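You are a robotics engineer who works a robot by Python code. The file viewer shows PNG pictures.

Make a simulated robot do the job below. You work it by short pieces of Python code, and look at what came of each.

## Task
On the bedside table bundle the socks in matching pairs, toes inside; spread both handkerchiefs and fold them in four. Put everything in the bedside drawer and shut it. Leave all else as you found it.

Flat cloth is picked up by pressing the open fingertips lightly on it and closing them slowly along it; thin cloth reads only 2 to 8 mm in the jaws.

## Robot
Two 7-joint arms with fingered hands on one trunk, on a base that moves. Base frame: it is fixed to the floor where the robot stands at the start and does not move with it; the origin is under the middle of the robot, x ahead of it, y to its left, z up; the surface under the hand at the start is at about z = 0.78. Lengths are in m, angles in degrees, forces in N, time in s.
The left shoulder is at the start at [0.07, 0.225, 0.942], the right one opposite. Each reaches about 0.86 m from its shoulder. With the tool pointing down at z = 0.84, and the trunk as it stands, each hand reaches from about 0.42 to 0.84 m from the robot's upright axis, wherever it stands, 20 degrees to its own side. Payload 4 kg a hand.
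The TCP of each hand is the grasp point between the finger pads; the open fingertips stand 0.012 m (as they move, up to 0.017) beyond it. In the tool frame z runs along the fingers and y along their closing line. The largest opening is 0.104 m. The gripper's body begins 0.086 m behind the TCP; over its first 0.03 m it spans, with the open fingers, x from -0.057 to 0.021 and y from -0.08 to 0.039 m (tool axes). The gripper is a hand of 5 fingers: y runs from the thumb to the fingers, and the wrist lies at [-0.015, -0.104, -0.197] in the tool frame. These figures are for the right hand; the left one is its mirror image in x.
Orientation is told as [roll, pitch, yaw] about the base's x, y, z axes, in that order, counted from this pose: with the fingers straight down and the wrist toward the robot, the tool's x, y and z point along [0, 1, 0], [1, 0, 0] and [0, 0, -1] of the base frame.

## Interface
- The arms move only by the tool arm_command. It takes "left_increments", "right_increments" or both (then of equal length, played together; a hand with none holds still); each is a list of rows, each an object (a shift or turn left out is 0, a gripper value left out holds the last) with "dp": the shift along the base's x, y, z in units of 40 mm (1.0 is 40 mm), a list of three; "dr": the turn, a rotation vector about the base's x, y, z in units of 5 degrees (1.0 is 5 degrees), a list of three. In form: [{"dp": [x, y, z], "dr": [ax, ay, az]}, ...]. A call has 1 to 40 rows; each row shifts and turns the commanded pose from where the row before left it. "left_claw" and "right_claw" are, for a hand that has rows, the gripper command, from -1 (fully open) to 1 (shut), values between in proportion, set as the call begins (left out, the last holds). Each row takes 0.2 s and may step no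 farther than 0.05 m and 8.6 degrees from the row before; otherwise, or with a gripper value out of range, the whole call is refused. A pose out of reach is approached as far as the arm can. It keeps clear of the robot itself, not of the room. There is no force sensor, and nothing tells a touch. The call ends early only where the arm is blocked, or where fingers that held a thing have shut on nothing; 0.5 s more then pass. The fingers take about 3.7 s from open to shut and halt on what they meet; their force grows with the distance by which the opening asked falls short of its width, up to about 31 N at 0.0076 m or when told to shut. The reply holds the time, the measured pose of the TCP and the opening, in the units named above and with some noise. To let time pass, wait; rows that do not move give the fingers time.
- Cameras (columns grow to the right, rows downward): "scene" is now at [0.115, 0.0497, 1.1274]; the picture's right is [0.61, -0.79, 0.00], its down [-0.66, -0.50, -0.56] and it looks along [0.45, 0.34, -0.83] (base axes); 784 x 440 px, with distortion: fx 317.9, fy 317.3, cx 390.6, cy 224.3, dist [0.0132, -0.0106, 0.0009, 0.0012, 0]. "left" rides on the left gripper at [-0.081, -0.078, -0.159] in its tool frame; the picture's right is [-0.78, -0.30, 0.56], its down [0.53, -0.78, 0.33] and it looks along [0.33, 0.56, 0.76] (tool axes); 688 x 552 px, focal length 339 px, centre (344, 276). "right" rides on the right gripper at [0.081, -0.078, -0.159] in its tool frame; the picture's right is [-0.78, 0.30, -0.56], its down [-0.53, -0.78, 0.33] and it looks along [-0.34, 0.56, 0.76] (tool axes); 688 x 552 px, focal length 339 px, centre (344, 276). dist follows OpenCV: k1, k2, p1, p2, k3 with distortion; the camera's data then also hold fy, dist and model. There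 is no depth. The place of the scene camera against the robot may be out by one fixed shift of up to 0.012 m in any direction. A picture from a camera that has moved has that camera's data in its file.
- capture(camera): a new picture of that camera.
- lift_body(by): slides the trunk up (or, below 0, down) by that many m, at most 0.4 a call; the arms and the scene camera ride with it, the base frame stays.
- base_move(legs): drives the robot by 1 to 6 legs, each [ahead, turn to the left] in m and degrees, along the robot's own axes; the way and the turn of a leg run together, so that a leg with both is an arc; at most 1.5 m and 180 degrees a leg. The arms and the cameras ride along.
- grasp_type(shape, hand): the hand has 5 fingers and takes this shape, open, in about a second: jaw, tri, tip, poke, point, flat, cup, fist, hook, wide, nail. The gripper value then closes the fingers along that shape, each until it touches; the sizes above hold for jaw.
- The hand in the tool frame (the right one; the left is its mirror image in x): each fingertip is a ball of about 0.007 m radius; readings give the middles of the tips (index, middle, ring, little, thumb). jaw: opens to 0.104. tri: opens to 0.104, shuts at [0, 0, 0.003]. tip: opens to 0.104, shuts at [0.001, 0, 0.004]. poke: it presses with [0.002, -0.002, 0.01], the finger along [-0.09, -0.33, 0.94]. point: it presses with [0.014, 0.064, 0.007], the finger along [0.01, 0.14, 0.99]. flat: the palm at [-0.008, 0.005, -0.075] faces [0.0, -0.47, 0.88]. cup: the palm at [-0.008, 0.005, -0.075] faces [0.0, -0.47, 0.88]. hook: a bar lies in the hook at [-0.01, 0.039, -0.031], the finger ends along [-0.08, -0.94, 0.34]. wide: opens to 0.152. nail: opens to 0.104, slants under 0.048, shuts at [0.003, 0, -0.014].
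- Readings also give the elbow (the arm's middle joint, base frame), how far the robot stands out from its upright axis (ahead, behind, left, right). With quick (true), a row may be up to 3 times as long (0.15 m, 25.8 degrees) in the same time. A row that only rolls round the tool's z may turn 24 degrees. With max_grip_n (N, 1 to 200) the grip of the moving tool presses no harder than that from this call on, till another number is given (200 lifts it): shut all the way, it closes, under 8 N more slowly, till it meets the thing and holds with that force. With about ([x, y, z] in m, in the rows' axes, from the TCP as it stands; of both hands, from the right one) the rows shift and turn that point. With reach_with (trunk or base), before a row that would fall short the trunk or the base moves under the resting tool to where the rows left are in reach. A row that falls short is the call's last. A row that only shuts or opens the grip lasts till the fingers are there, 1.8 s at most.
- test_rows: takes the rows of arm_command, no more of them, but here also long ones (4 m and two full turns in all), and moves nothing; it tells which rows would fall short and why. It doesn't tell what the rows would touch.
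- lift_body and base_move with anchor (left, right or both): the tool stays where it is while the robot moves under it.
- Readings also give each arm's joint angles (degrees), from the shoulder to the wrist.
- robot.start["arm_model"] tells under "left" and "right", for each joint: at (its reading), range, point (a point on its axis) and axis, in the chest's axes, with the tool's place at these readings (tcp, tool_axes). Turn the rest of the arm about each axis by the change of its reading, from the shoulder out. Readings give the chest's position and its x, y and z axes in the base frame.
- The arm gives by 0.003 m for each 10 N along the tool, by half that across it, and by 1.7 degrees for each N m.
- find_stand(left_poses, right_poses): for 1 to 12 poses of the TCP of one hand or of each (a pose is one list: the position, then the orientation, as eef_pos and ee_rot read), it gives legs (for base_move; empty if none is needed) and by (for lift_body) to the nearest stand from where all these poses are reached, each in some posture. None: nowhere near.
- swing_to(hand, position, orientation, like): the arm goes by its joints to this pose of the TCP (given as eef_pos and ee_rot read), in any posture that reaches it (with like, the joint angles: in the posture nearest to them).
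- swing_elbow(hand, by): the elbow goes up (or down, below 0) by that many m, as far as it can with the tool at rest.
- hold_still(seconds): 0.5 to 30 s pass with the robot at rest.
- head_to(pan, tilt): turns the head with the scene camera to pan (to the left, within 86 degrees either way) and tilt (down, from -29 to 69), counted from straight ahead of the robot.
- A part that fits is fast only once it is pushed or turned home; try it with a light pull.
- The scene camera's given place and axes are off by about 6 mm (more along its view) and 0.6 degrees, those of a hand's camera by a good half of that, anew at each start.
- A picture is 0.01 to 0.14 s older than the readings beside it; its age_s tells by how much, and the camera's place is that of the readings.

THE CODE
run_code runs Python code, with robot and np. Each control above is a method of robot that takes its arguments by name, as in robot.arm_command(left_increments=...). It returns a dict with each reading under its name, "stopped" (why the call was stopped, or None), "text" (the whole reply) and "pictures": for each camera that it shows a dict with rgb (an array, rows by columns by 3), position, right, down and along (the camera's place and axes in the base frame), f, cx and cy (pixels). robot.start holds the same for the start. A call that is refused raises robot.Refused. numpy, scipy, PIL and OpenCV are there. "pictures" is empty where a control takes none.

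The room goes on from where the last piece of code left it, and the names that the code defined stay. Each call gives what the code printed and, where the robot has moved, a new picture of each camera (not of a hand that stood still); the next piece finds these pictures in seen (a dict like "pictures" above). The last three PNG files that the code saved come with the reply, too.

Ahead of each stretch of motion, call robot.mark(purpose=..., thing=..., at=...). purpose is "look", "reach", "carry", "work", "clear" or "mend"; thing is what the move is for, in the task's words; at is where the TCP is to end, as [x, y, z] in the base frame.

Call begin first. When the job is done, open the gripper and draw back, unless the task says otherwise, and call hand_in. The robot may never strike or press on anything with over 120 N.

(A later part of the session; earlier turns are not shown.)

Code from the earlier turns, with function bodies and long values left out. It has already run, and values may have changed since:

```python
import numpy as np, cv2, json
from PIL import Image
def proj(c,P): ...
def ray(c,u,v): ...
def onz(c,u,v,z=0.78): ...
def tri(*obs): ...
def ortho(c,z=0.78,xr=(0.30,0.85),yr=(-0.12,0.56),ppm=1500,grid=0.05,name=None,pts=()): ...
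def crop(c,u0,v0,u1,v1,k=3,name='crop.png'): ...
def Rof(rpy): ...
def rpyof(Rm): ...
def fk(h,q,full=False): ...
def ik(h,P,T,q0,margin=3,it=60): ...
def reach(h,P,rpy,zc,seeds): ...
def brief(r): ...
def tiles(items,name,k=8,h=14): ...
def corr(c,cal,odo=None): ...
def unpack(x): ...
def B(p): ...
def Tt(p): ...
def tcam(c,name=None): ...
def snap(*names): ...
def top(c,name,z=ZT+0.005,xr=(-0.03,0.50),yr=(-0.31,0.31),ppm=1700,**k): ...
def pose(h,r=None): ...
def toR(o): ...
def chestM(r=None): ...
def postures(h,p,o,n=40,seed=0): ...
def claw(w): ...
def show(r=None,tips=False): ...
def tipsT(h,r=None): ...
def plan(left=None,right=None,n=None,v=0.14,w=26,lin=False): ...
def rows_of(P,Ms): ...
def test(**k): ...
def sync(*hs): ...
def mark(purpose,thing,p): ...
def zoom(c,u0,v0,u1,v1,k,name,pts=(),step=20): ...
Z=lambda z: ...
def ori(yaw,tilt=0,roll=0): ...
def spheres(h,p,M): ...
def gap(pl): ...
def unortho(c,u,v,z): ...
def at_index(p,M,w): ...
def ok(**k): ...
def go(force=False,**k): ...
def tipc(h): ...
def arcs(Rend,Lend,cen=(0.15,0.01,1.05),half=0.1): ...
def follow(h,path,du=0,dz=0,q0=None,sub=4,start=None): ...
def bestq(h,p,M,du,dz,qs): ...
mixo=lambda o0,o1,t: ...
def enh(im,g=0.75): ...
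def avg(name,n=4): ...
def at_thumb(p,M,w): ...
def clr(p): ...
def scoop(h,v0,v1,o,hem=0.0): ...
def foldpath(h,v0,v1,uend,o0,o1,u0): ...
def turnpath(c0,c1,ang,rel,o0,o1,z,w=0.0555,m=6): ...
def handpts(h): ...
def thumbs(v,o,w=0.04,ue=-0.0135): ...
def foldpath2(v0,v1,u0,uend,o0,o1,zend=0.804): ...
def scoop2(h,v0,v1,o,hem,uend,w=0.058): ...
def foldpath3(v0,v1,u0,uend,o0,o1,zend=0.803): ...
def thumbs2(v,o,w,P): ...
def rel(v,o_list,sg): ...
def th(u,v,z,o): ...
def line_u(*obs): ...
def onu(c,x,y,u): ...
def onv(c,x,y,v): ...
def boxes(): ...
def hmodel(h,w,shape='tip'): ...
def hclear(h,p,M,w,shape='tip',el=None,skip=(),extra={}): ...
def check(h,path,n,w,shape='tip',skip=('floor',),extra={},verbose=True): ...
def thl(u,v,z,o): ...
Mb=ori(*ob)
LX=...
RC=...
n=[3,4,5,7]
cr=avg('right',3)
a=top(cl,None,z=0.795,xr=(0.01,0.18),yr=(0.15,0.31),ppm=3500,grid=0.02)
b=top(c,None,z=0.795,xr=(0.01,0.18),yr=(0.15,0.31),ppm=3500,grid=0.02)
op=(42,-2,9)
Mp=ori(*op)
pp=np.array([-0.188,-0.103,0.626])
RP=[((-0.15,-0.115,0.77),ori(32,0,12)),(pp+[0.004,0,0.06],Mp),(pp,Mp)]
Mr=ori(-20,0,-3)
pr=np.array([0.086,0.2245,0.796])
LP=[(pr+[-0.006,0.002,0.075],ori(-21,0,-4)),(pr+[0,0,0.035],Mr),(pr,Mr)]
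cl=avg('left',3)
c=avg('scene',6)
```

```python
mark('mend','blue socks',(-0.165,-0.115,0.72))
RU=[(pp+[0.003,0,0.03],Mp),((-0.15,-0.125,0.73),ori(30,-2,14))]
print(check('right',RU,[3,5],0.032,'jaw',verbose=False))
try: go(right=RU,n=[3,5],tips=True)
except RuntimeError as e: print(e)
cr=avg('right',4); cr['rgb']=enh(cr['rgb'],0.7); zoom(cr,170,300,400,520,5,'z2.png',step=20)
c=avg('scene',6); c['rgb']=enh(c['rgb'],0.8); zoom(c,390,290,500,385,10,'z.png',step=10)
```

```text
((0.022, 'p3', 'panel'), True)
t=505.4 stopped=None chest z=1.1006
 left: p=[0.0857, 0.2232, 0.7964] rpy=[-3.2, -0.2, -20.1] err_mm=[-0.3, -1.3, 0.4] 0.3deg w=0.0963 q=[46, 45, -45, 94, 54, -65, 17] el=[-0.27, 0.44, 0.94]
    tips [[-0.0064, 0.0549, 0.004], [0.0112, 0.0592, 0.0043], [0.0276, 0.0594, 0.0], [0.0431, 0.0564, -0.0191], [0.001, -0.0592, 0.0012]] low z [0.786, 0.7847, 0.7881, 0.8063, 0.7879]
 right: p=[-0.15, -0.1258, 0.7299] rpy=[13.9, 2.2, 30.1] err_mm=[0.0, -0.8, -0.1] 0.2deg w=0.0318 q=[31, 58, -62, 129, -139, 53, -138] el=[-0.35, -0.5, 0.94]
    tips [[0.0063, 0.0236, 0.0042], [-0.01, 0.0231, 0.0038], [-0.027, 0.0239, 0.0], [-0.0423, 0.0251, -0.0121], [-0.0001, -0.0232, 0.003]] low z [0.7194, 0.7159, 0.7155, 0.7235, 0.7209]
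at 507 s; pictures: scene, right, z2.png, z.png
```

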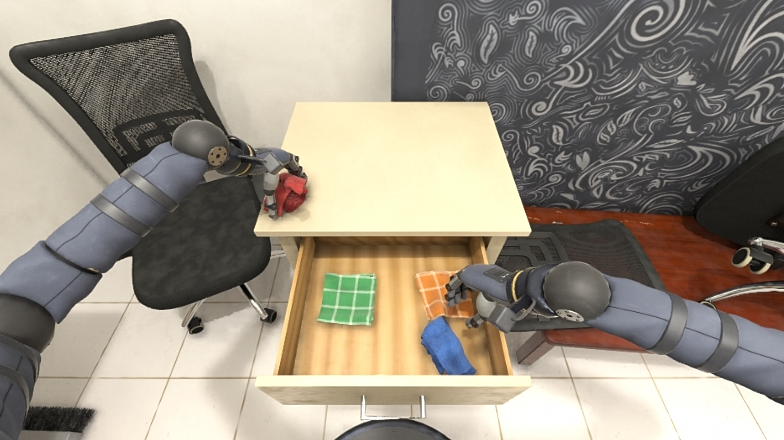

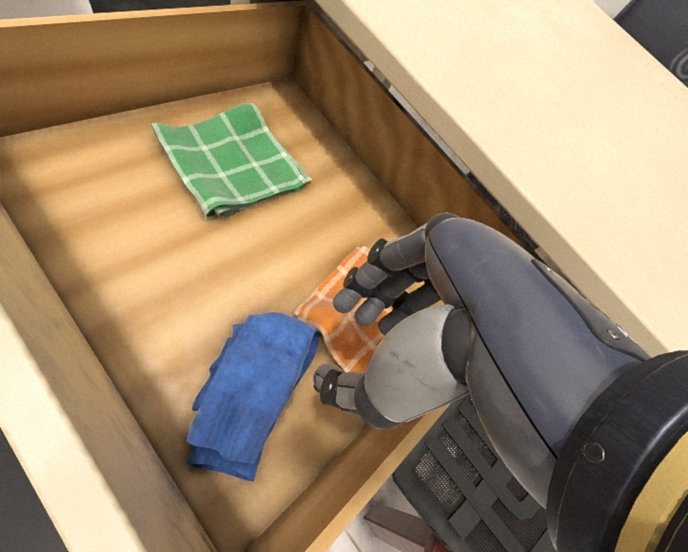

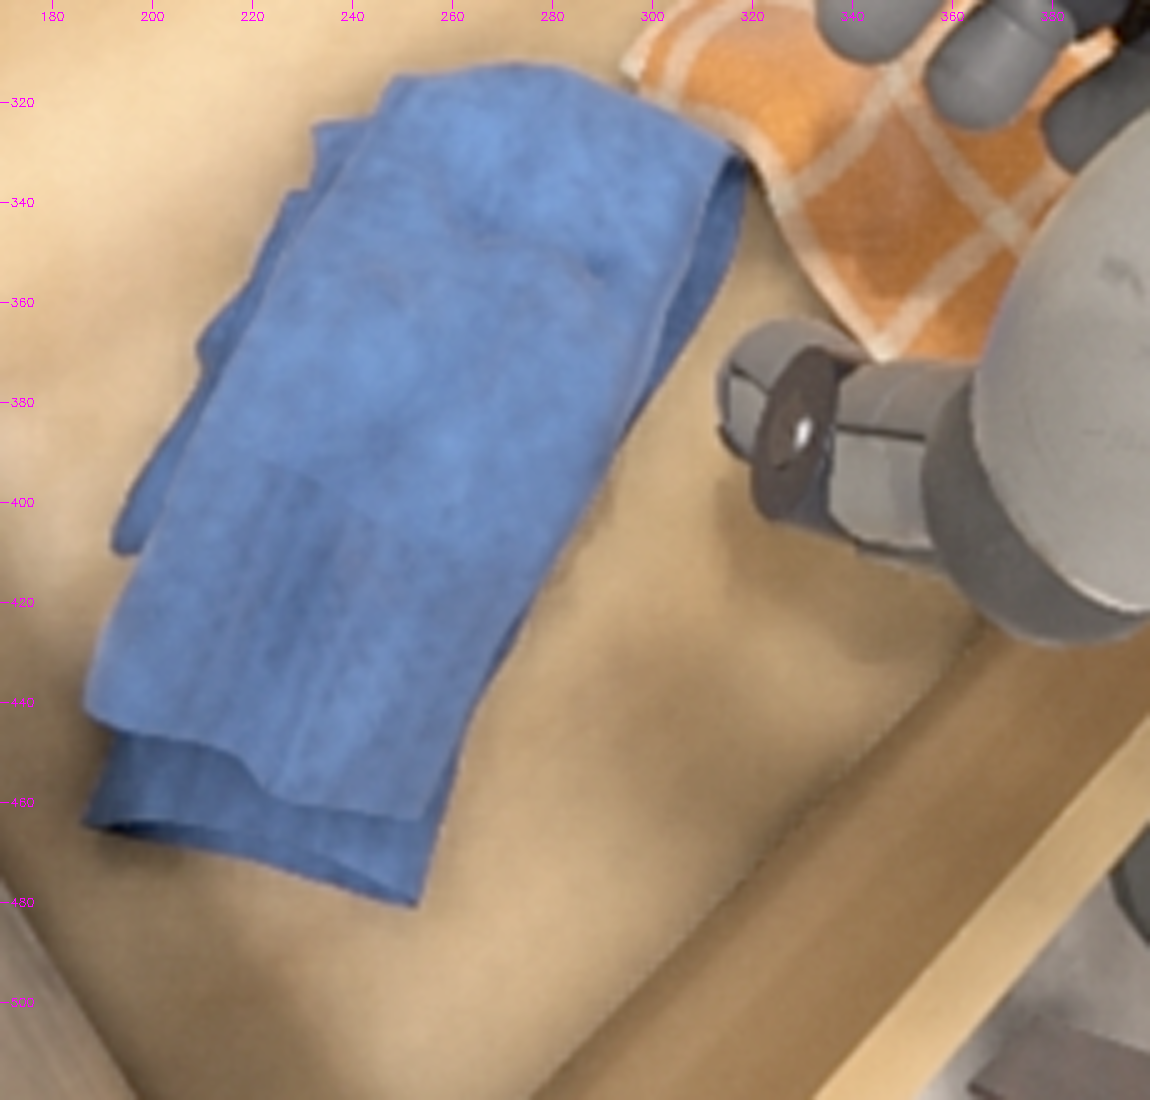

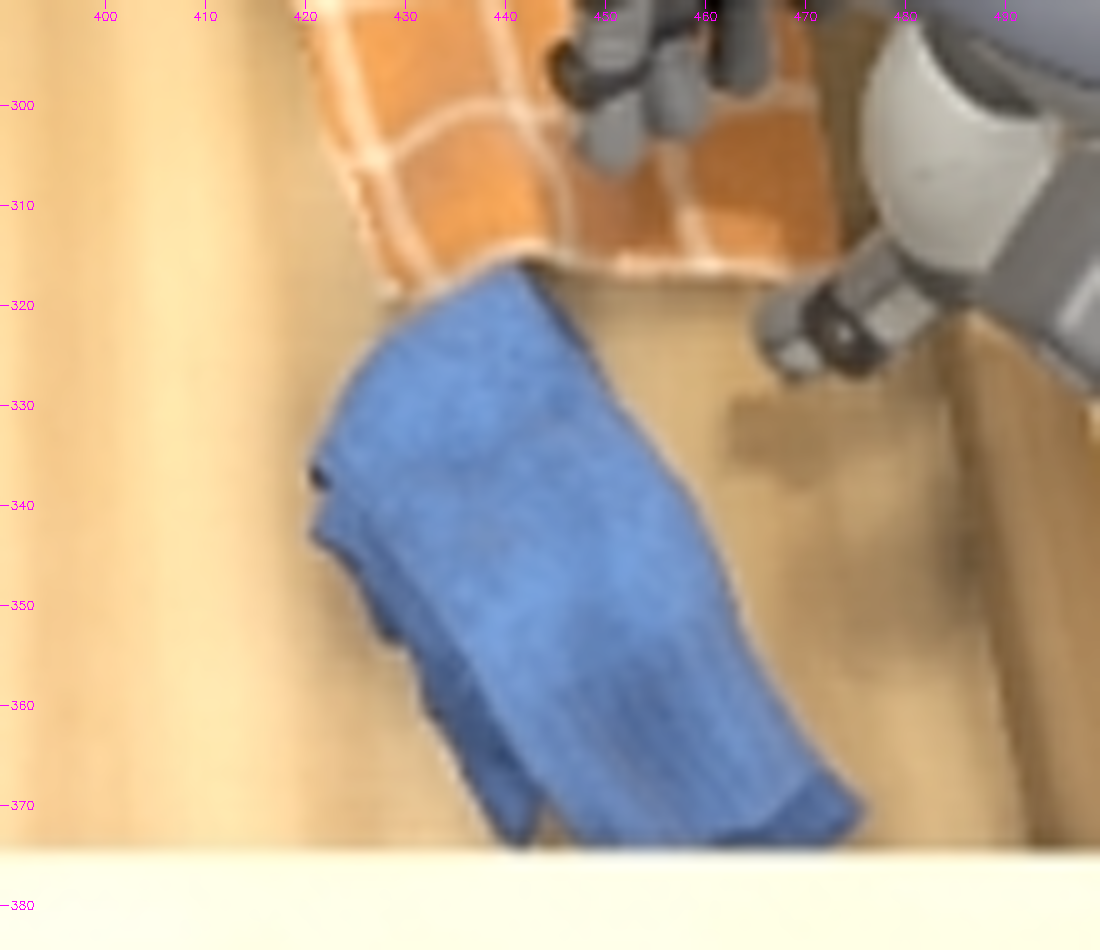

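```python
mark('reach','red socks',pr)
go(left=[(pr+[0,0,-0.0005],Mr)],n=[16],lw=0.016,grip=8,tips=True)
cl=avg('left',3); zoom(cl,240,215,460,485,4,'z2.png',step=20)
c=avg('scene',6); zoom(c,240,140,340,235,10,'z.png',step=10)
```

```text
t=511.9 stopped=None chest z=1.1006
 left: p=[0.0856, 0.2231, 0.7969] rpy=[-3.2, -0.2, -20.1] err_mm=[-0.4, -1.4, 1.4] 0.3deg w=0.015 q=[46, 45, -45, 94, 54, -65, 17] el=[-0.27, 0.44, 0.94]
    tips [[-0.006, 0.0149, 0.0044], [0.0109, 0.015, 0.0042], [0.0288, 0.0162, -0.0002], [0.0427, 0.017, -0.0118], [-0.0004, -0.0164, 0.0035]] low z [0.7859, 0.7852, 0.7885, 0.7994, 0.7864]
 right: p=[-0.1503, -0.1258, 0.7299] rpy=[13.9, 2.1, 30.2] err_mm=[-0.3, -0.8, -0.1] 0.2deg w=0.0318 q=[31, 58, -62, 129, -139, 53, -138] el=[-0.35, -0.5, 0.94]
    tips [[0.0063, 0.0236, 0.0042], [-0.01, 0.0231, 0.0038], [-0.027, 0.0239, 0.0], [-0.0423, 0.0251, -0.0121], [-0.0001, -0.0232, 0.003]] low z [0.7195, 0.716, 0.7155, 0.7236, 0.7208]
at 512 s; pictures: scene, left, z2.png, z.png
```

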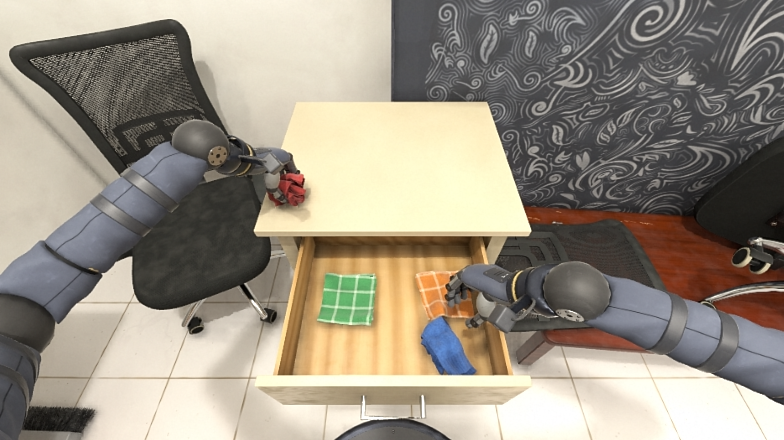

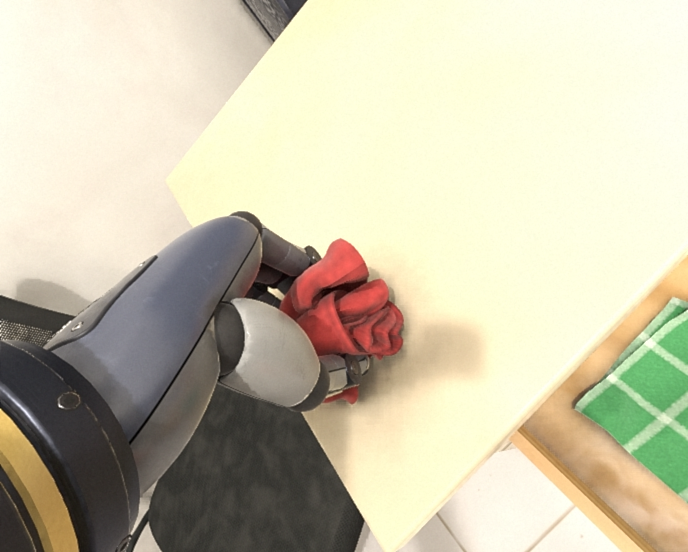

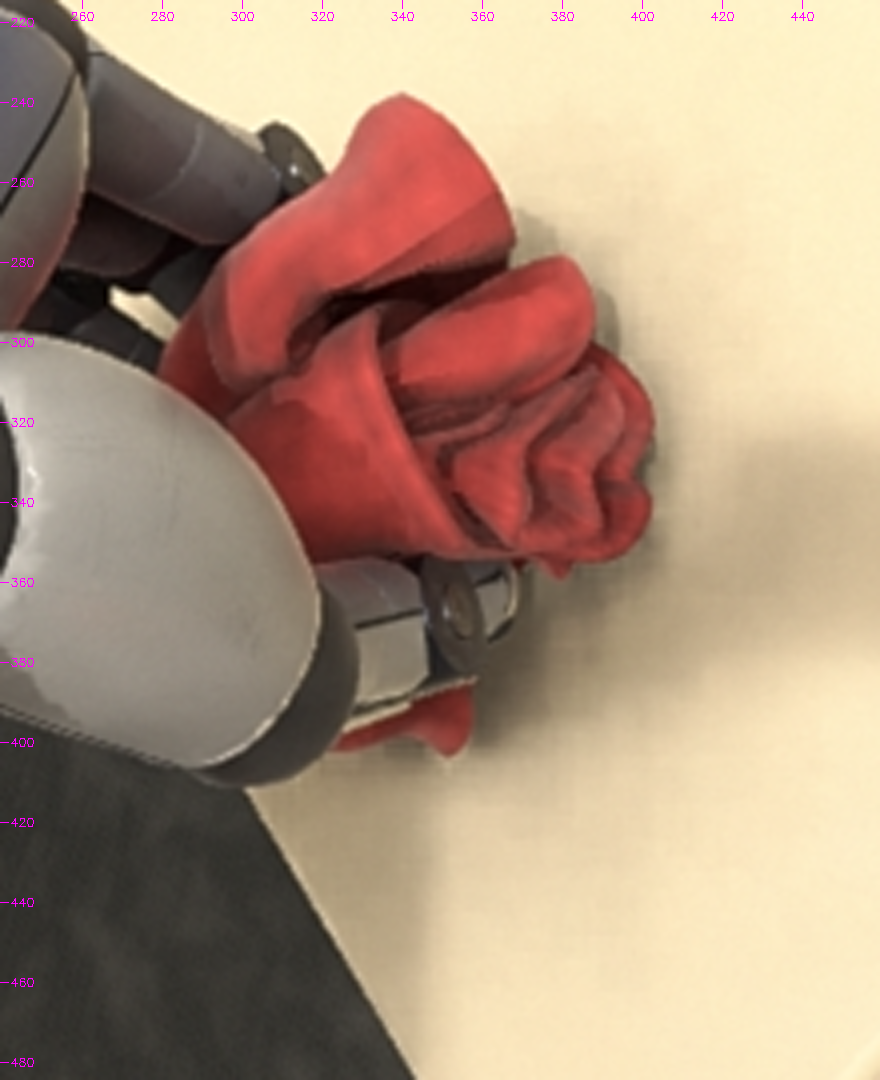

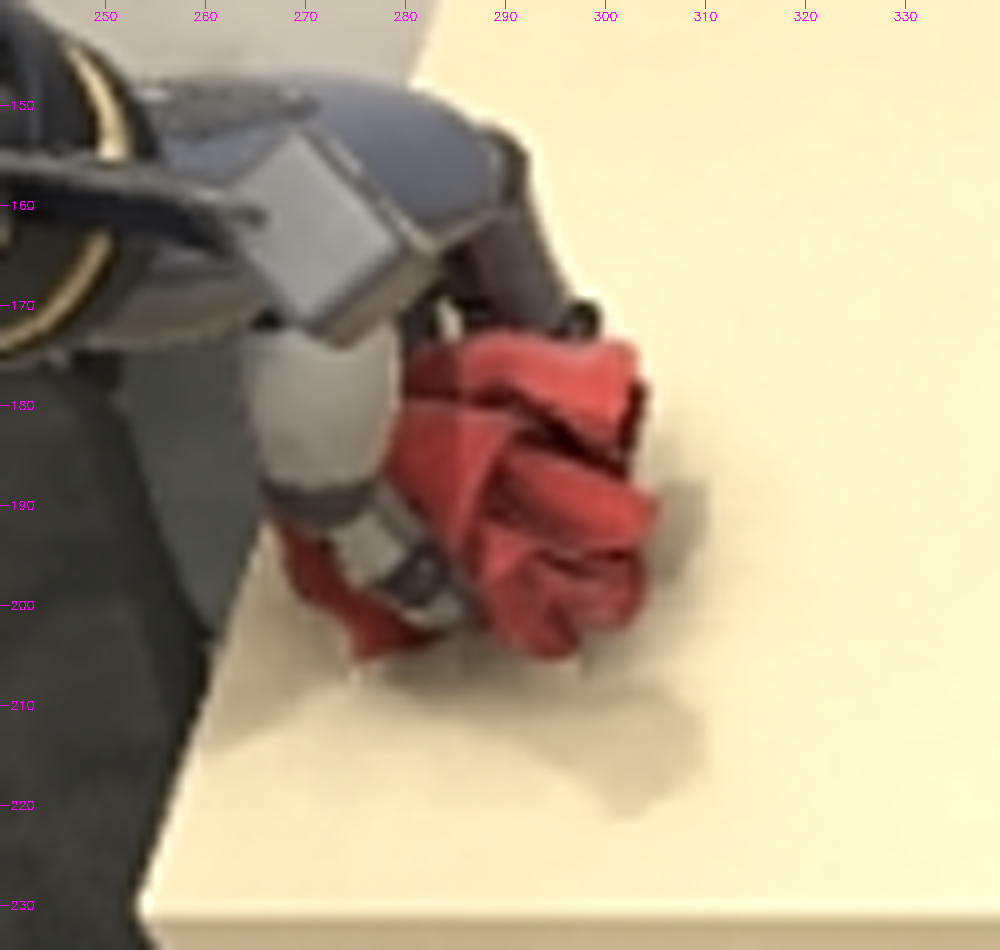

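```python
opl=(-40,-3,-7); Mq=ori(*opl); pq=np.array([-0.187,0.10,0.628])
LQ=[((0.078,0.218,0.822),ori(-21,0,-4)),((0.01,0.18,0.845),ori(-26,0,-7)),((-0.09,0.135,0.815),ori(-33,0,-9)),((-0.165,0.108,0.70),ori(-38,-2,-8)),(pq,Mq)]
n=[3,3,4,5,5]
r=check('left',LQ,n,0.016,'jaw',verbose=False); print(r,ok(left=LQ,n=n),hclear('left',pq,Mq,0.085,'jaw',skip=('floor',))); assert r[0][0]>0.005
mark('carry','red socks',pq)
go(left=LQ,n=n,tips=True)
cl=avg('left',3); cl['rgb']=enh(cl['rgb'],0.8); Image.fromarray(cl['rgb']).resize((1032,828),Image.BICUBIC).save('l.png')
c=avg('scene',6); zoom(c,290,290,500,385,6,'z.png',step=10)
```

```text
((0.01, 'mtip', 'slab'), True) (True, 'every row is in reach', np.float64(0.155)) (0.018, 'p3', 'panel')
t=516.4 stopped=None chest z=1.0999
 left: p=[-0.1869, 0.099, 0.6288] rpy=[-7.1, 2.7, -39.8] err_mm=[0.1, -1.0, 0.8] 0.4deg w=0.0161 q=[13, 48, -59, 121, 26, -51, 28] el=[-0.39, 0.46, 0.87]
    tips [[-0.006, 0.0149, 0.0044], [0.0109, 0.015, 0.0042], [0.0288, 0.0162, -0.0002], [0.0427, 0.017, -0.0118], [-0.0004, -0.0164, 0.0035]] low z [0.6175, 0.6156, 0.6177, 0.6274, 0.6192]
 right: p=[-0.1503, -0.1257, 0.7299] rpy=[13.9, 2.1, 30.2] err_mm=[-0.3, -0.7, -0.1] 0.2deg w=0.0318 q=[31, 58, -62, 129, -139, 53, -138] el=[-0.35, -0.5, 0.94]
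    tips [[0.0063, 0.0236, 0.0042], [-0.01, 0.0231, 0.0038], [-0.027, 0.0239, 0.0], [-0.0423, 0.0251, -0.0121], [-0.0001, -0.0232, 0.003]] low z [0.7195, 0.716, 0.7155, 0.7236, 0.7208]
at 516 s; pictures: scene, left, l.png, z.png
```

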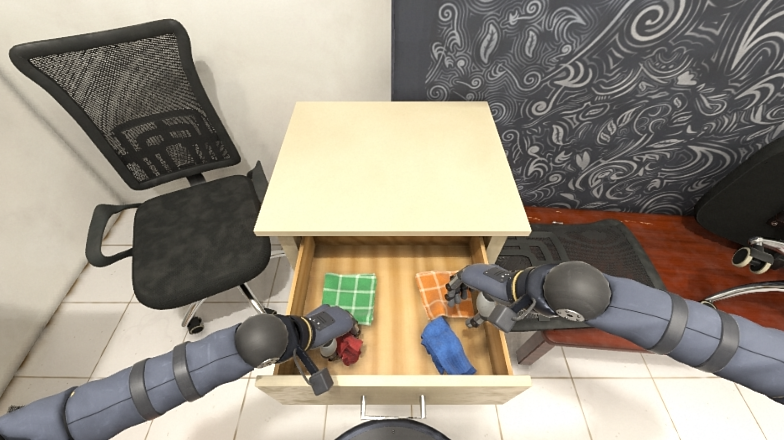

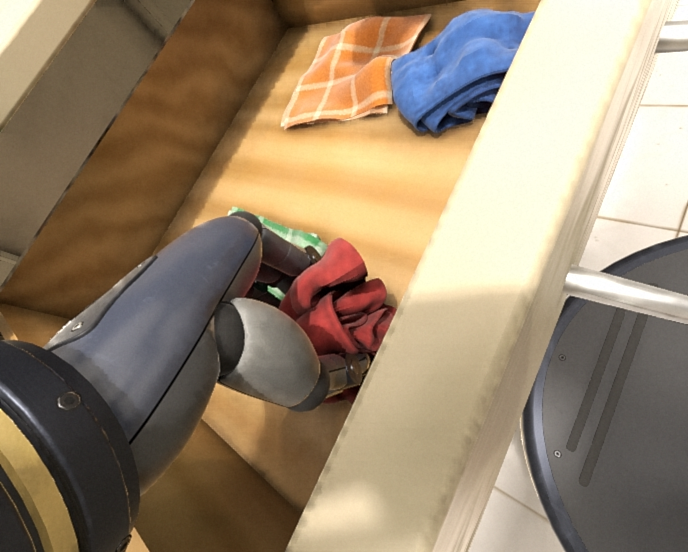

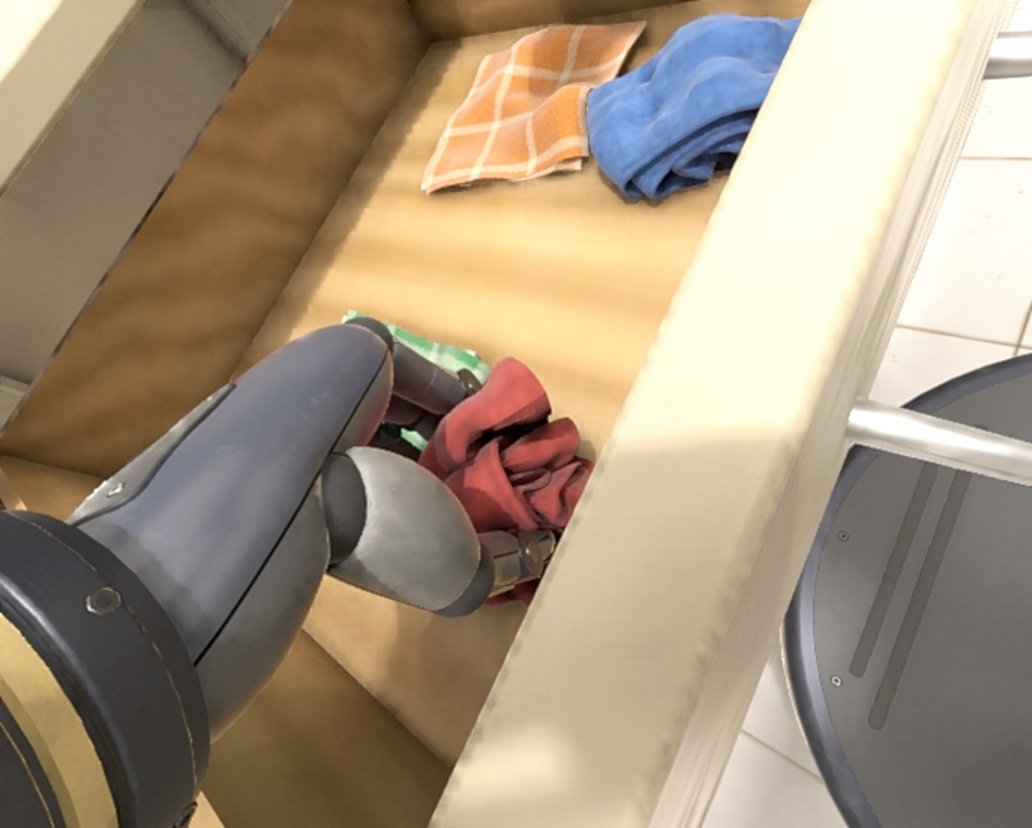

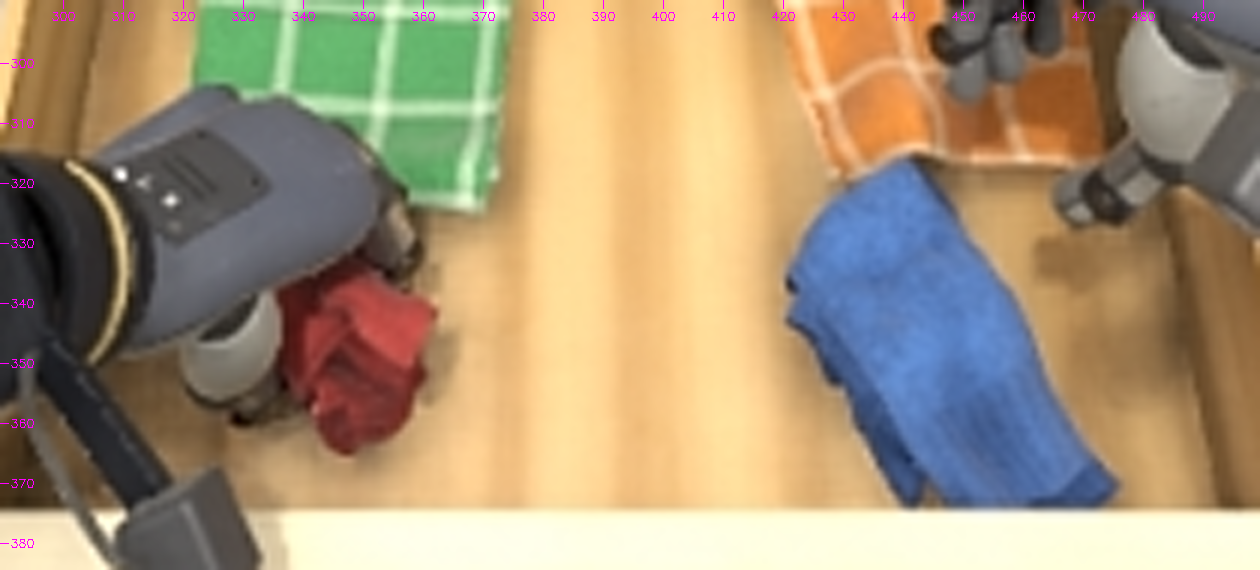

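```python
pq2=pq+[-0.006,0.002,-0.002]; Mq2=ori(-40,-4,-7)
print(hclear('left',pq2,Mq2,0.08,'jaw',skip=('floor',)))
mark('clear','red socks',pq2+[0.02,0,0.10])
go(left=[(pq2,Mq2),(None,None)],n=[5,7],lw=0.08,grip=200,tips=True)
LU=[(pq2+[0,0,0.035],Mq2),(pq2+[0.015,0,0.085],ori(-42,-2,-8))]
go(left=LU,n=[4,4])
cl=avg('left',3); cl['rgb']=enh(cl['rgb'],0.8); Image.fromarray(cl['rgb']).resize((1376,1104),Image.BICUBIC).save('l.png')
c=avg('scene',6); zoom(c,290,290,500,385,6,'z.png',step=10)
```

```text
(0.014, 'p3', 'panel')
t=518.9 stopped=None chest z=1.0999
 left: p=[-0.1924, 0.1007, 0.627] rpy=[-7.0, 4.1, -39.8] err_mm=[0.6, -1.3, 1.0] 0.2deg w=0.0794 q=[13, 48, -59, 121, 26, -52, 28] el=[-0.39, 0.46, 0.87]
    tips [[-0.0052, 0.0474, 0.0039], [0.0114, 0.0471, 0.0037], [0.0278, 0.0487, 0.0], [0.0422, 0.0467, -0.014], [0.0003, -0.0478, 0.0033]] low z [0.6134, 0.6116, 0.6131, 0.6254, 0.6201]
 right: p=[-0.1503, -0.1257, 0.7299] rpy=[13.9, 2.1, 30.2] err_mm=[-0.3, -0.7, -0.1] 0.2deg w=0.0318 q=[31, 58, -62, 129, -139, 53, -138] el=[-0.35, -0.5, 0.94]
    tips [[0.0063, 0.0236, 0.0042], [-0.01, 0.0231, 0.0038], [-0.027, 0.0239, 0.0], [-0.0423, 0.0251, -0.0121], [-0.0001, -0.0232, 0.003]] low z [0.7195, 0.716, 0.7155, 0.7236, 0.7208]
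t=520.9 stopped=None chest z=1.1007
 left: p=[-0.1782, 0.1019, 0.7121] rpy=[-8.0, 2.3, -41.9] err_mm=[-0.2, -0.1, 1.1] 0.3deg w=0.0794 q=[21, 52, -56, 131, 37, -59, 28] el=[-0.37, 0.47, 0.9]
 right: p=[-0.1504, -0.1256, 0.7299] rpy=[13.9, 2.1, 30.2] err_mm=[-0.4, -0.6, -0.1] 0.2deg w=0.0318 q=[31, 58, -62, 129, -139, 53, -138] el=[-0.35, -0.5, 0.94]
at 521 s; pictures: scene, left, l.png, z.png
```

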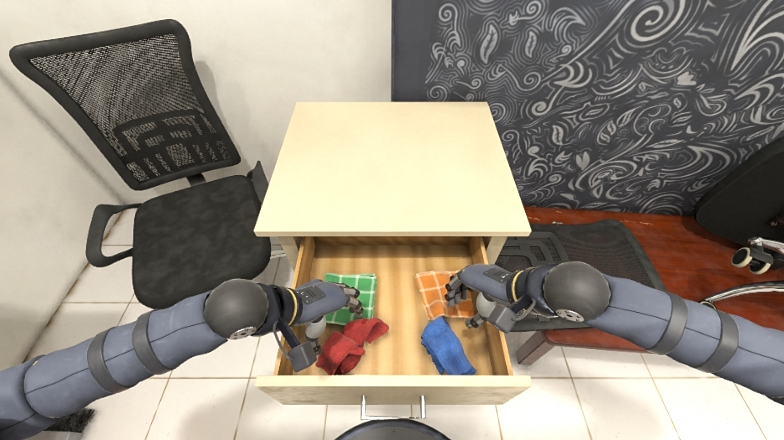

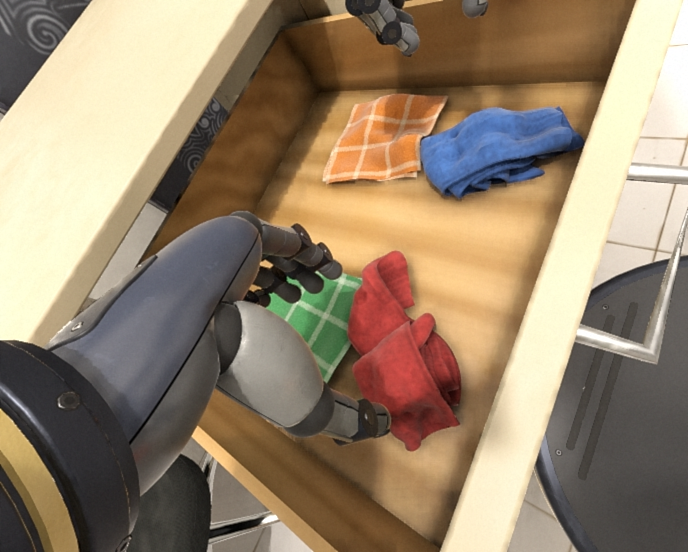

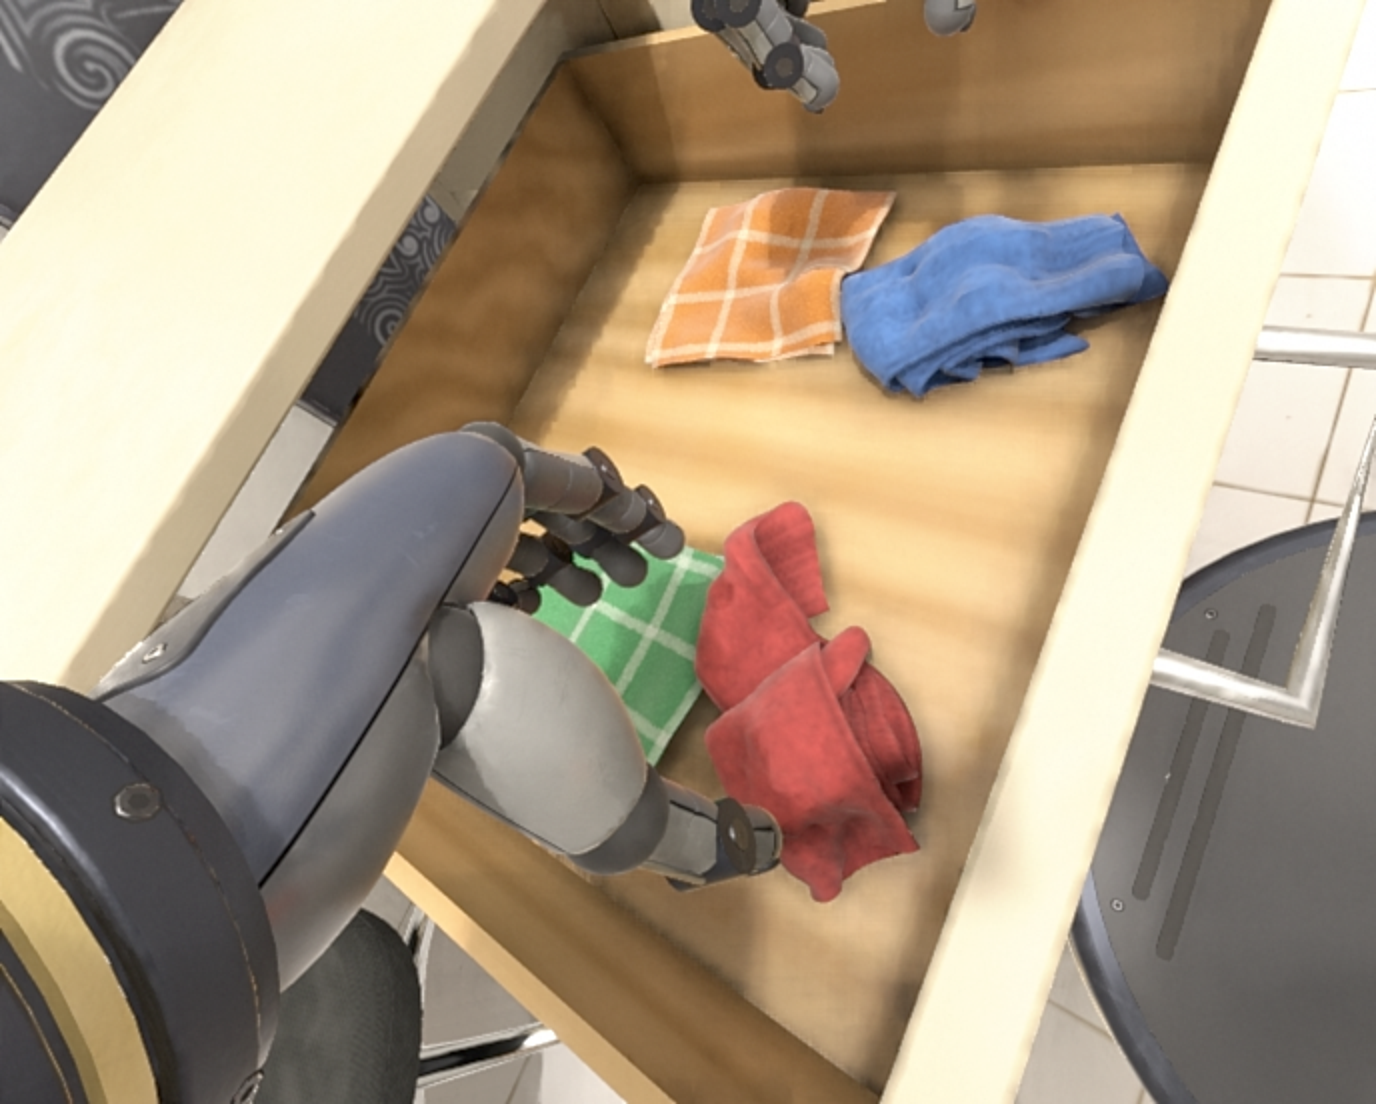

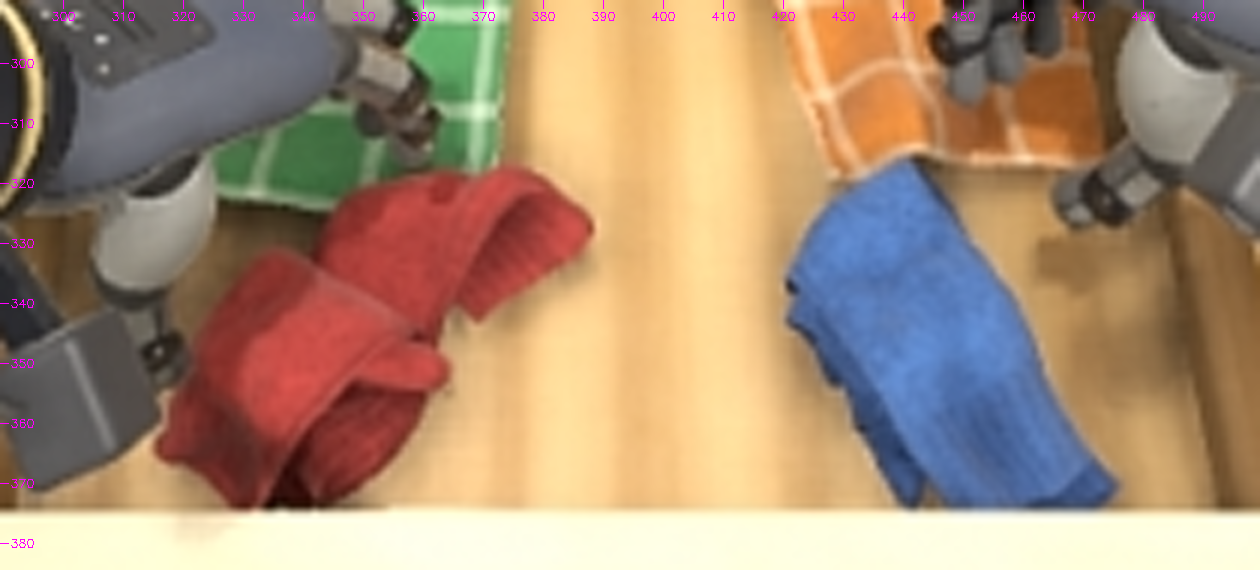

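```python
cl=avg('left',6); cr=avg('right',6); c=avg('scene',6)
for x in (cl,cr,c): x['rgb']=enh(x['rgb'],0.8)
kw=dict(z=0.615,xr=(-0.28,-0.08),yr=(-0.2,0.2),ppm=3200,grid=0.02)
Image.fromarray(np.vstack([top(cl,None,**kw),top(c,None,**kw)])).save('t.png')
zoom(cl,325,235,485,465,5,'z.png',step=10); zoom(cl,405,90,600,215,7,'z2.png',step=10)
print(cl['position'],cr['position'])
```

```text
[-0.27351349  0.10604241  0.88522358] [-0.23325023 -0.12658614  0.90573098]
at 521 s; pictures: t.png, z.png, z2.png
```

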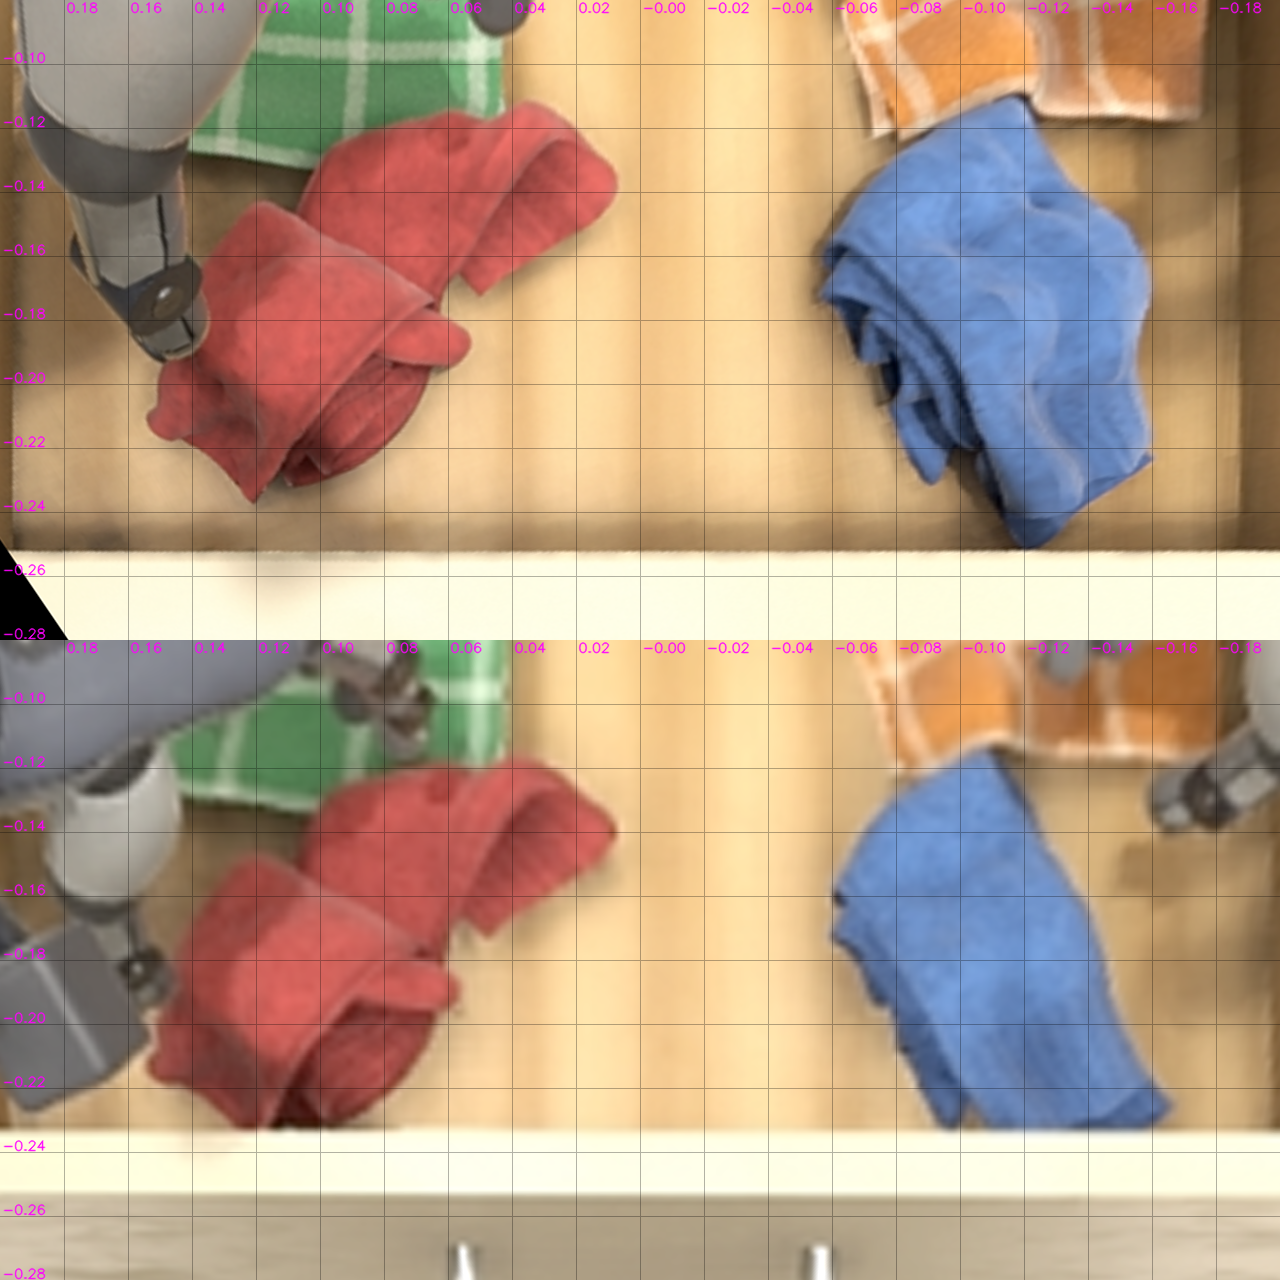

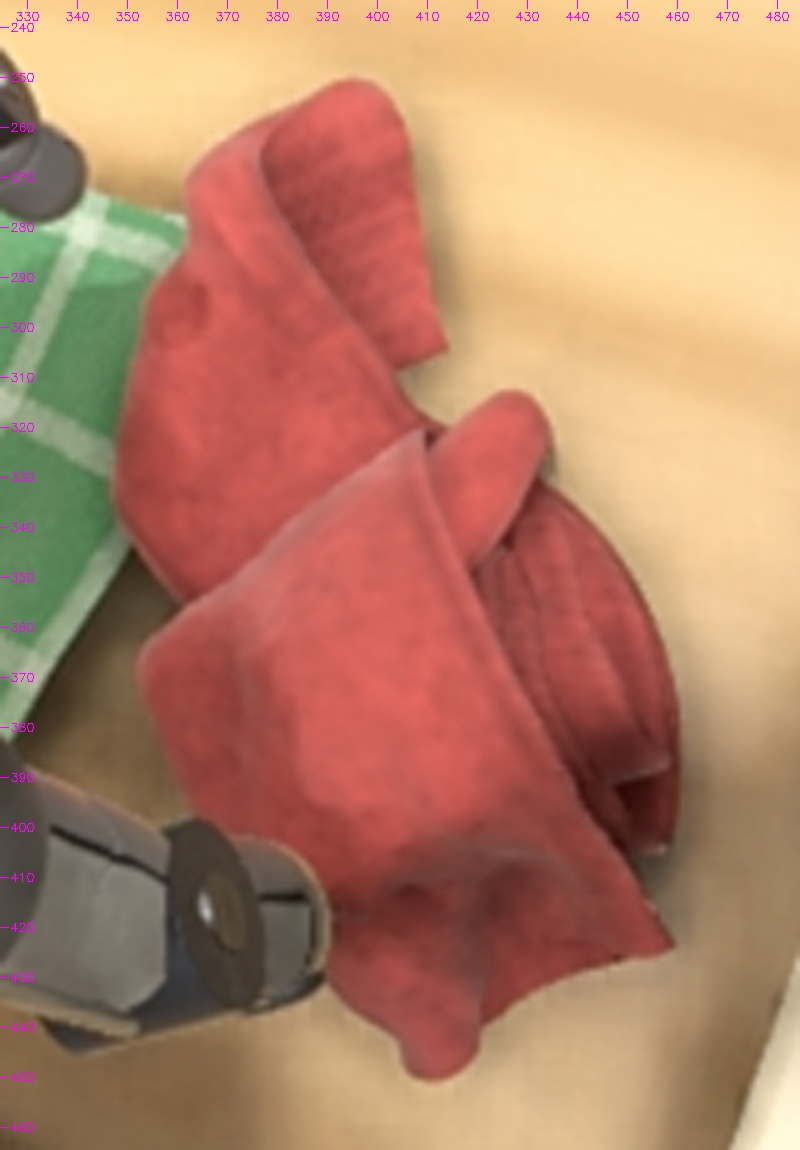

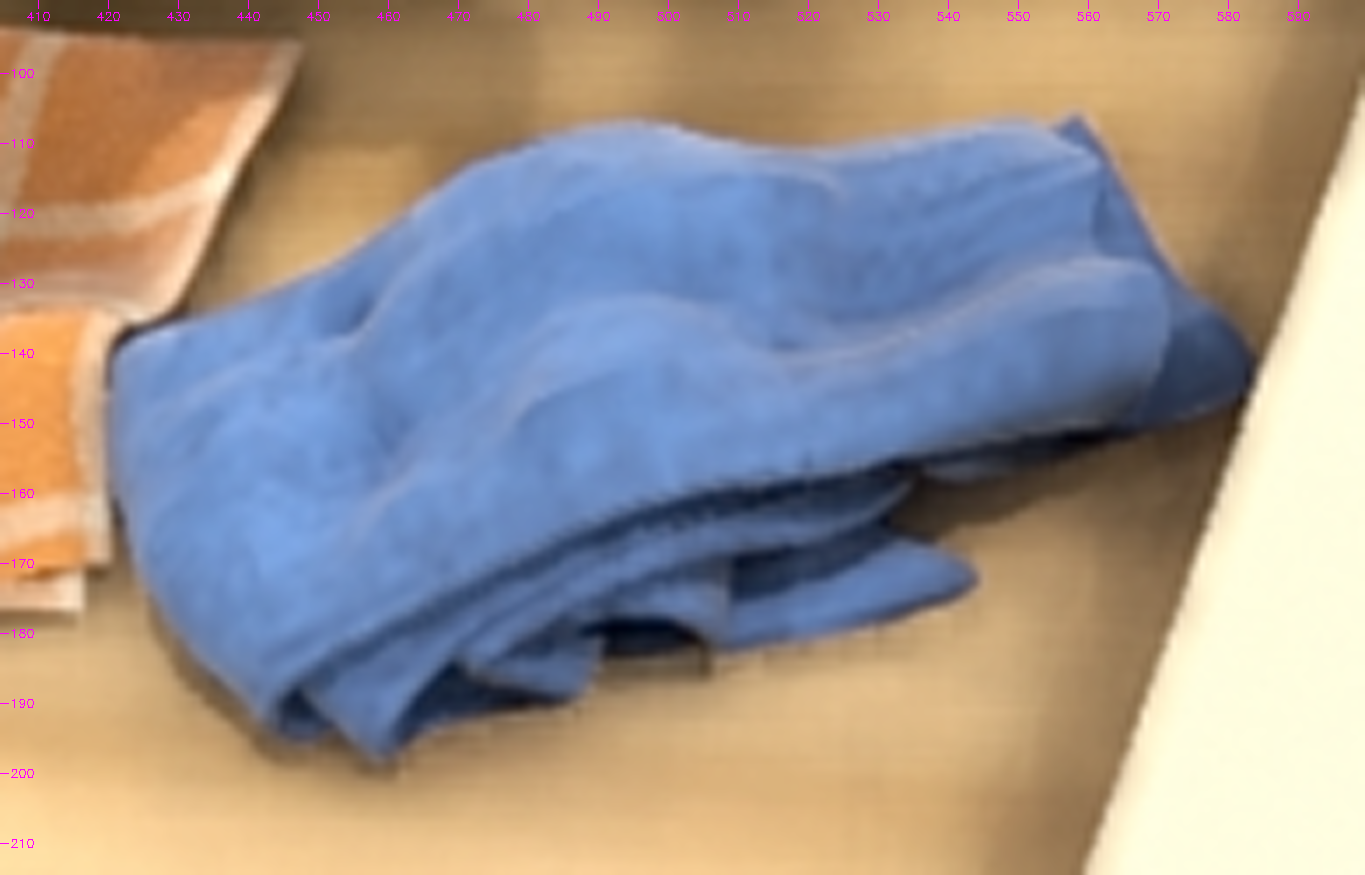

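```python
Image.fromarray(cr['rgb']).resize((1376,1104),Image.BICUBIC).save('r.png'); zoom(cr,20,170,220,350,6,'z.png',step=10)
```

```text
at 521 s; pictures: r.png, z.png
```

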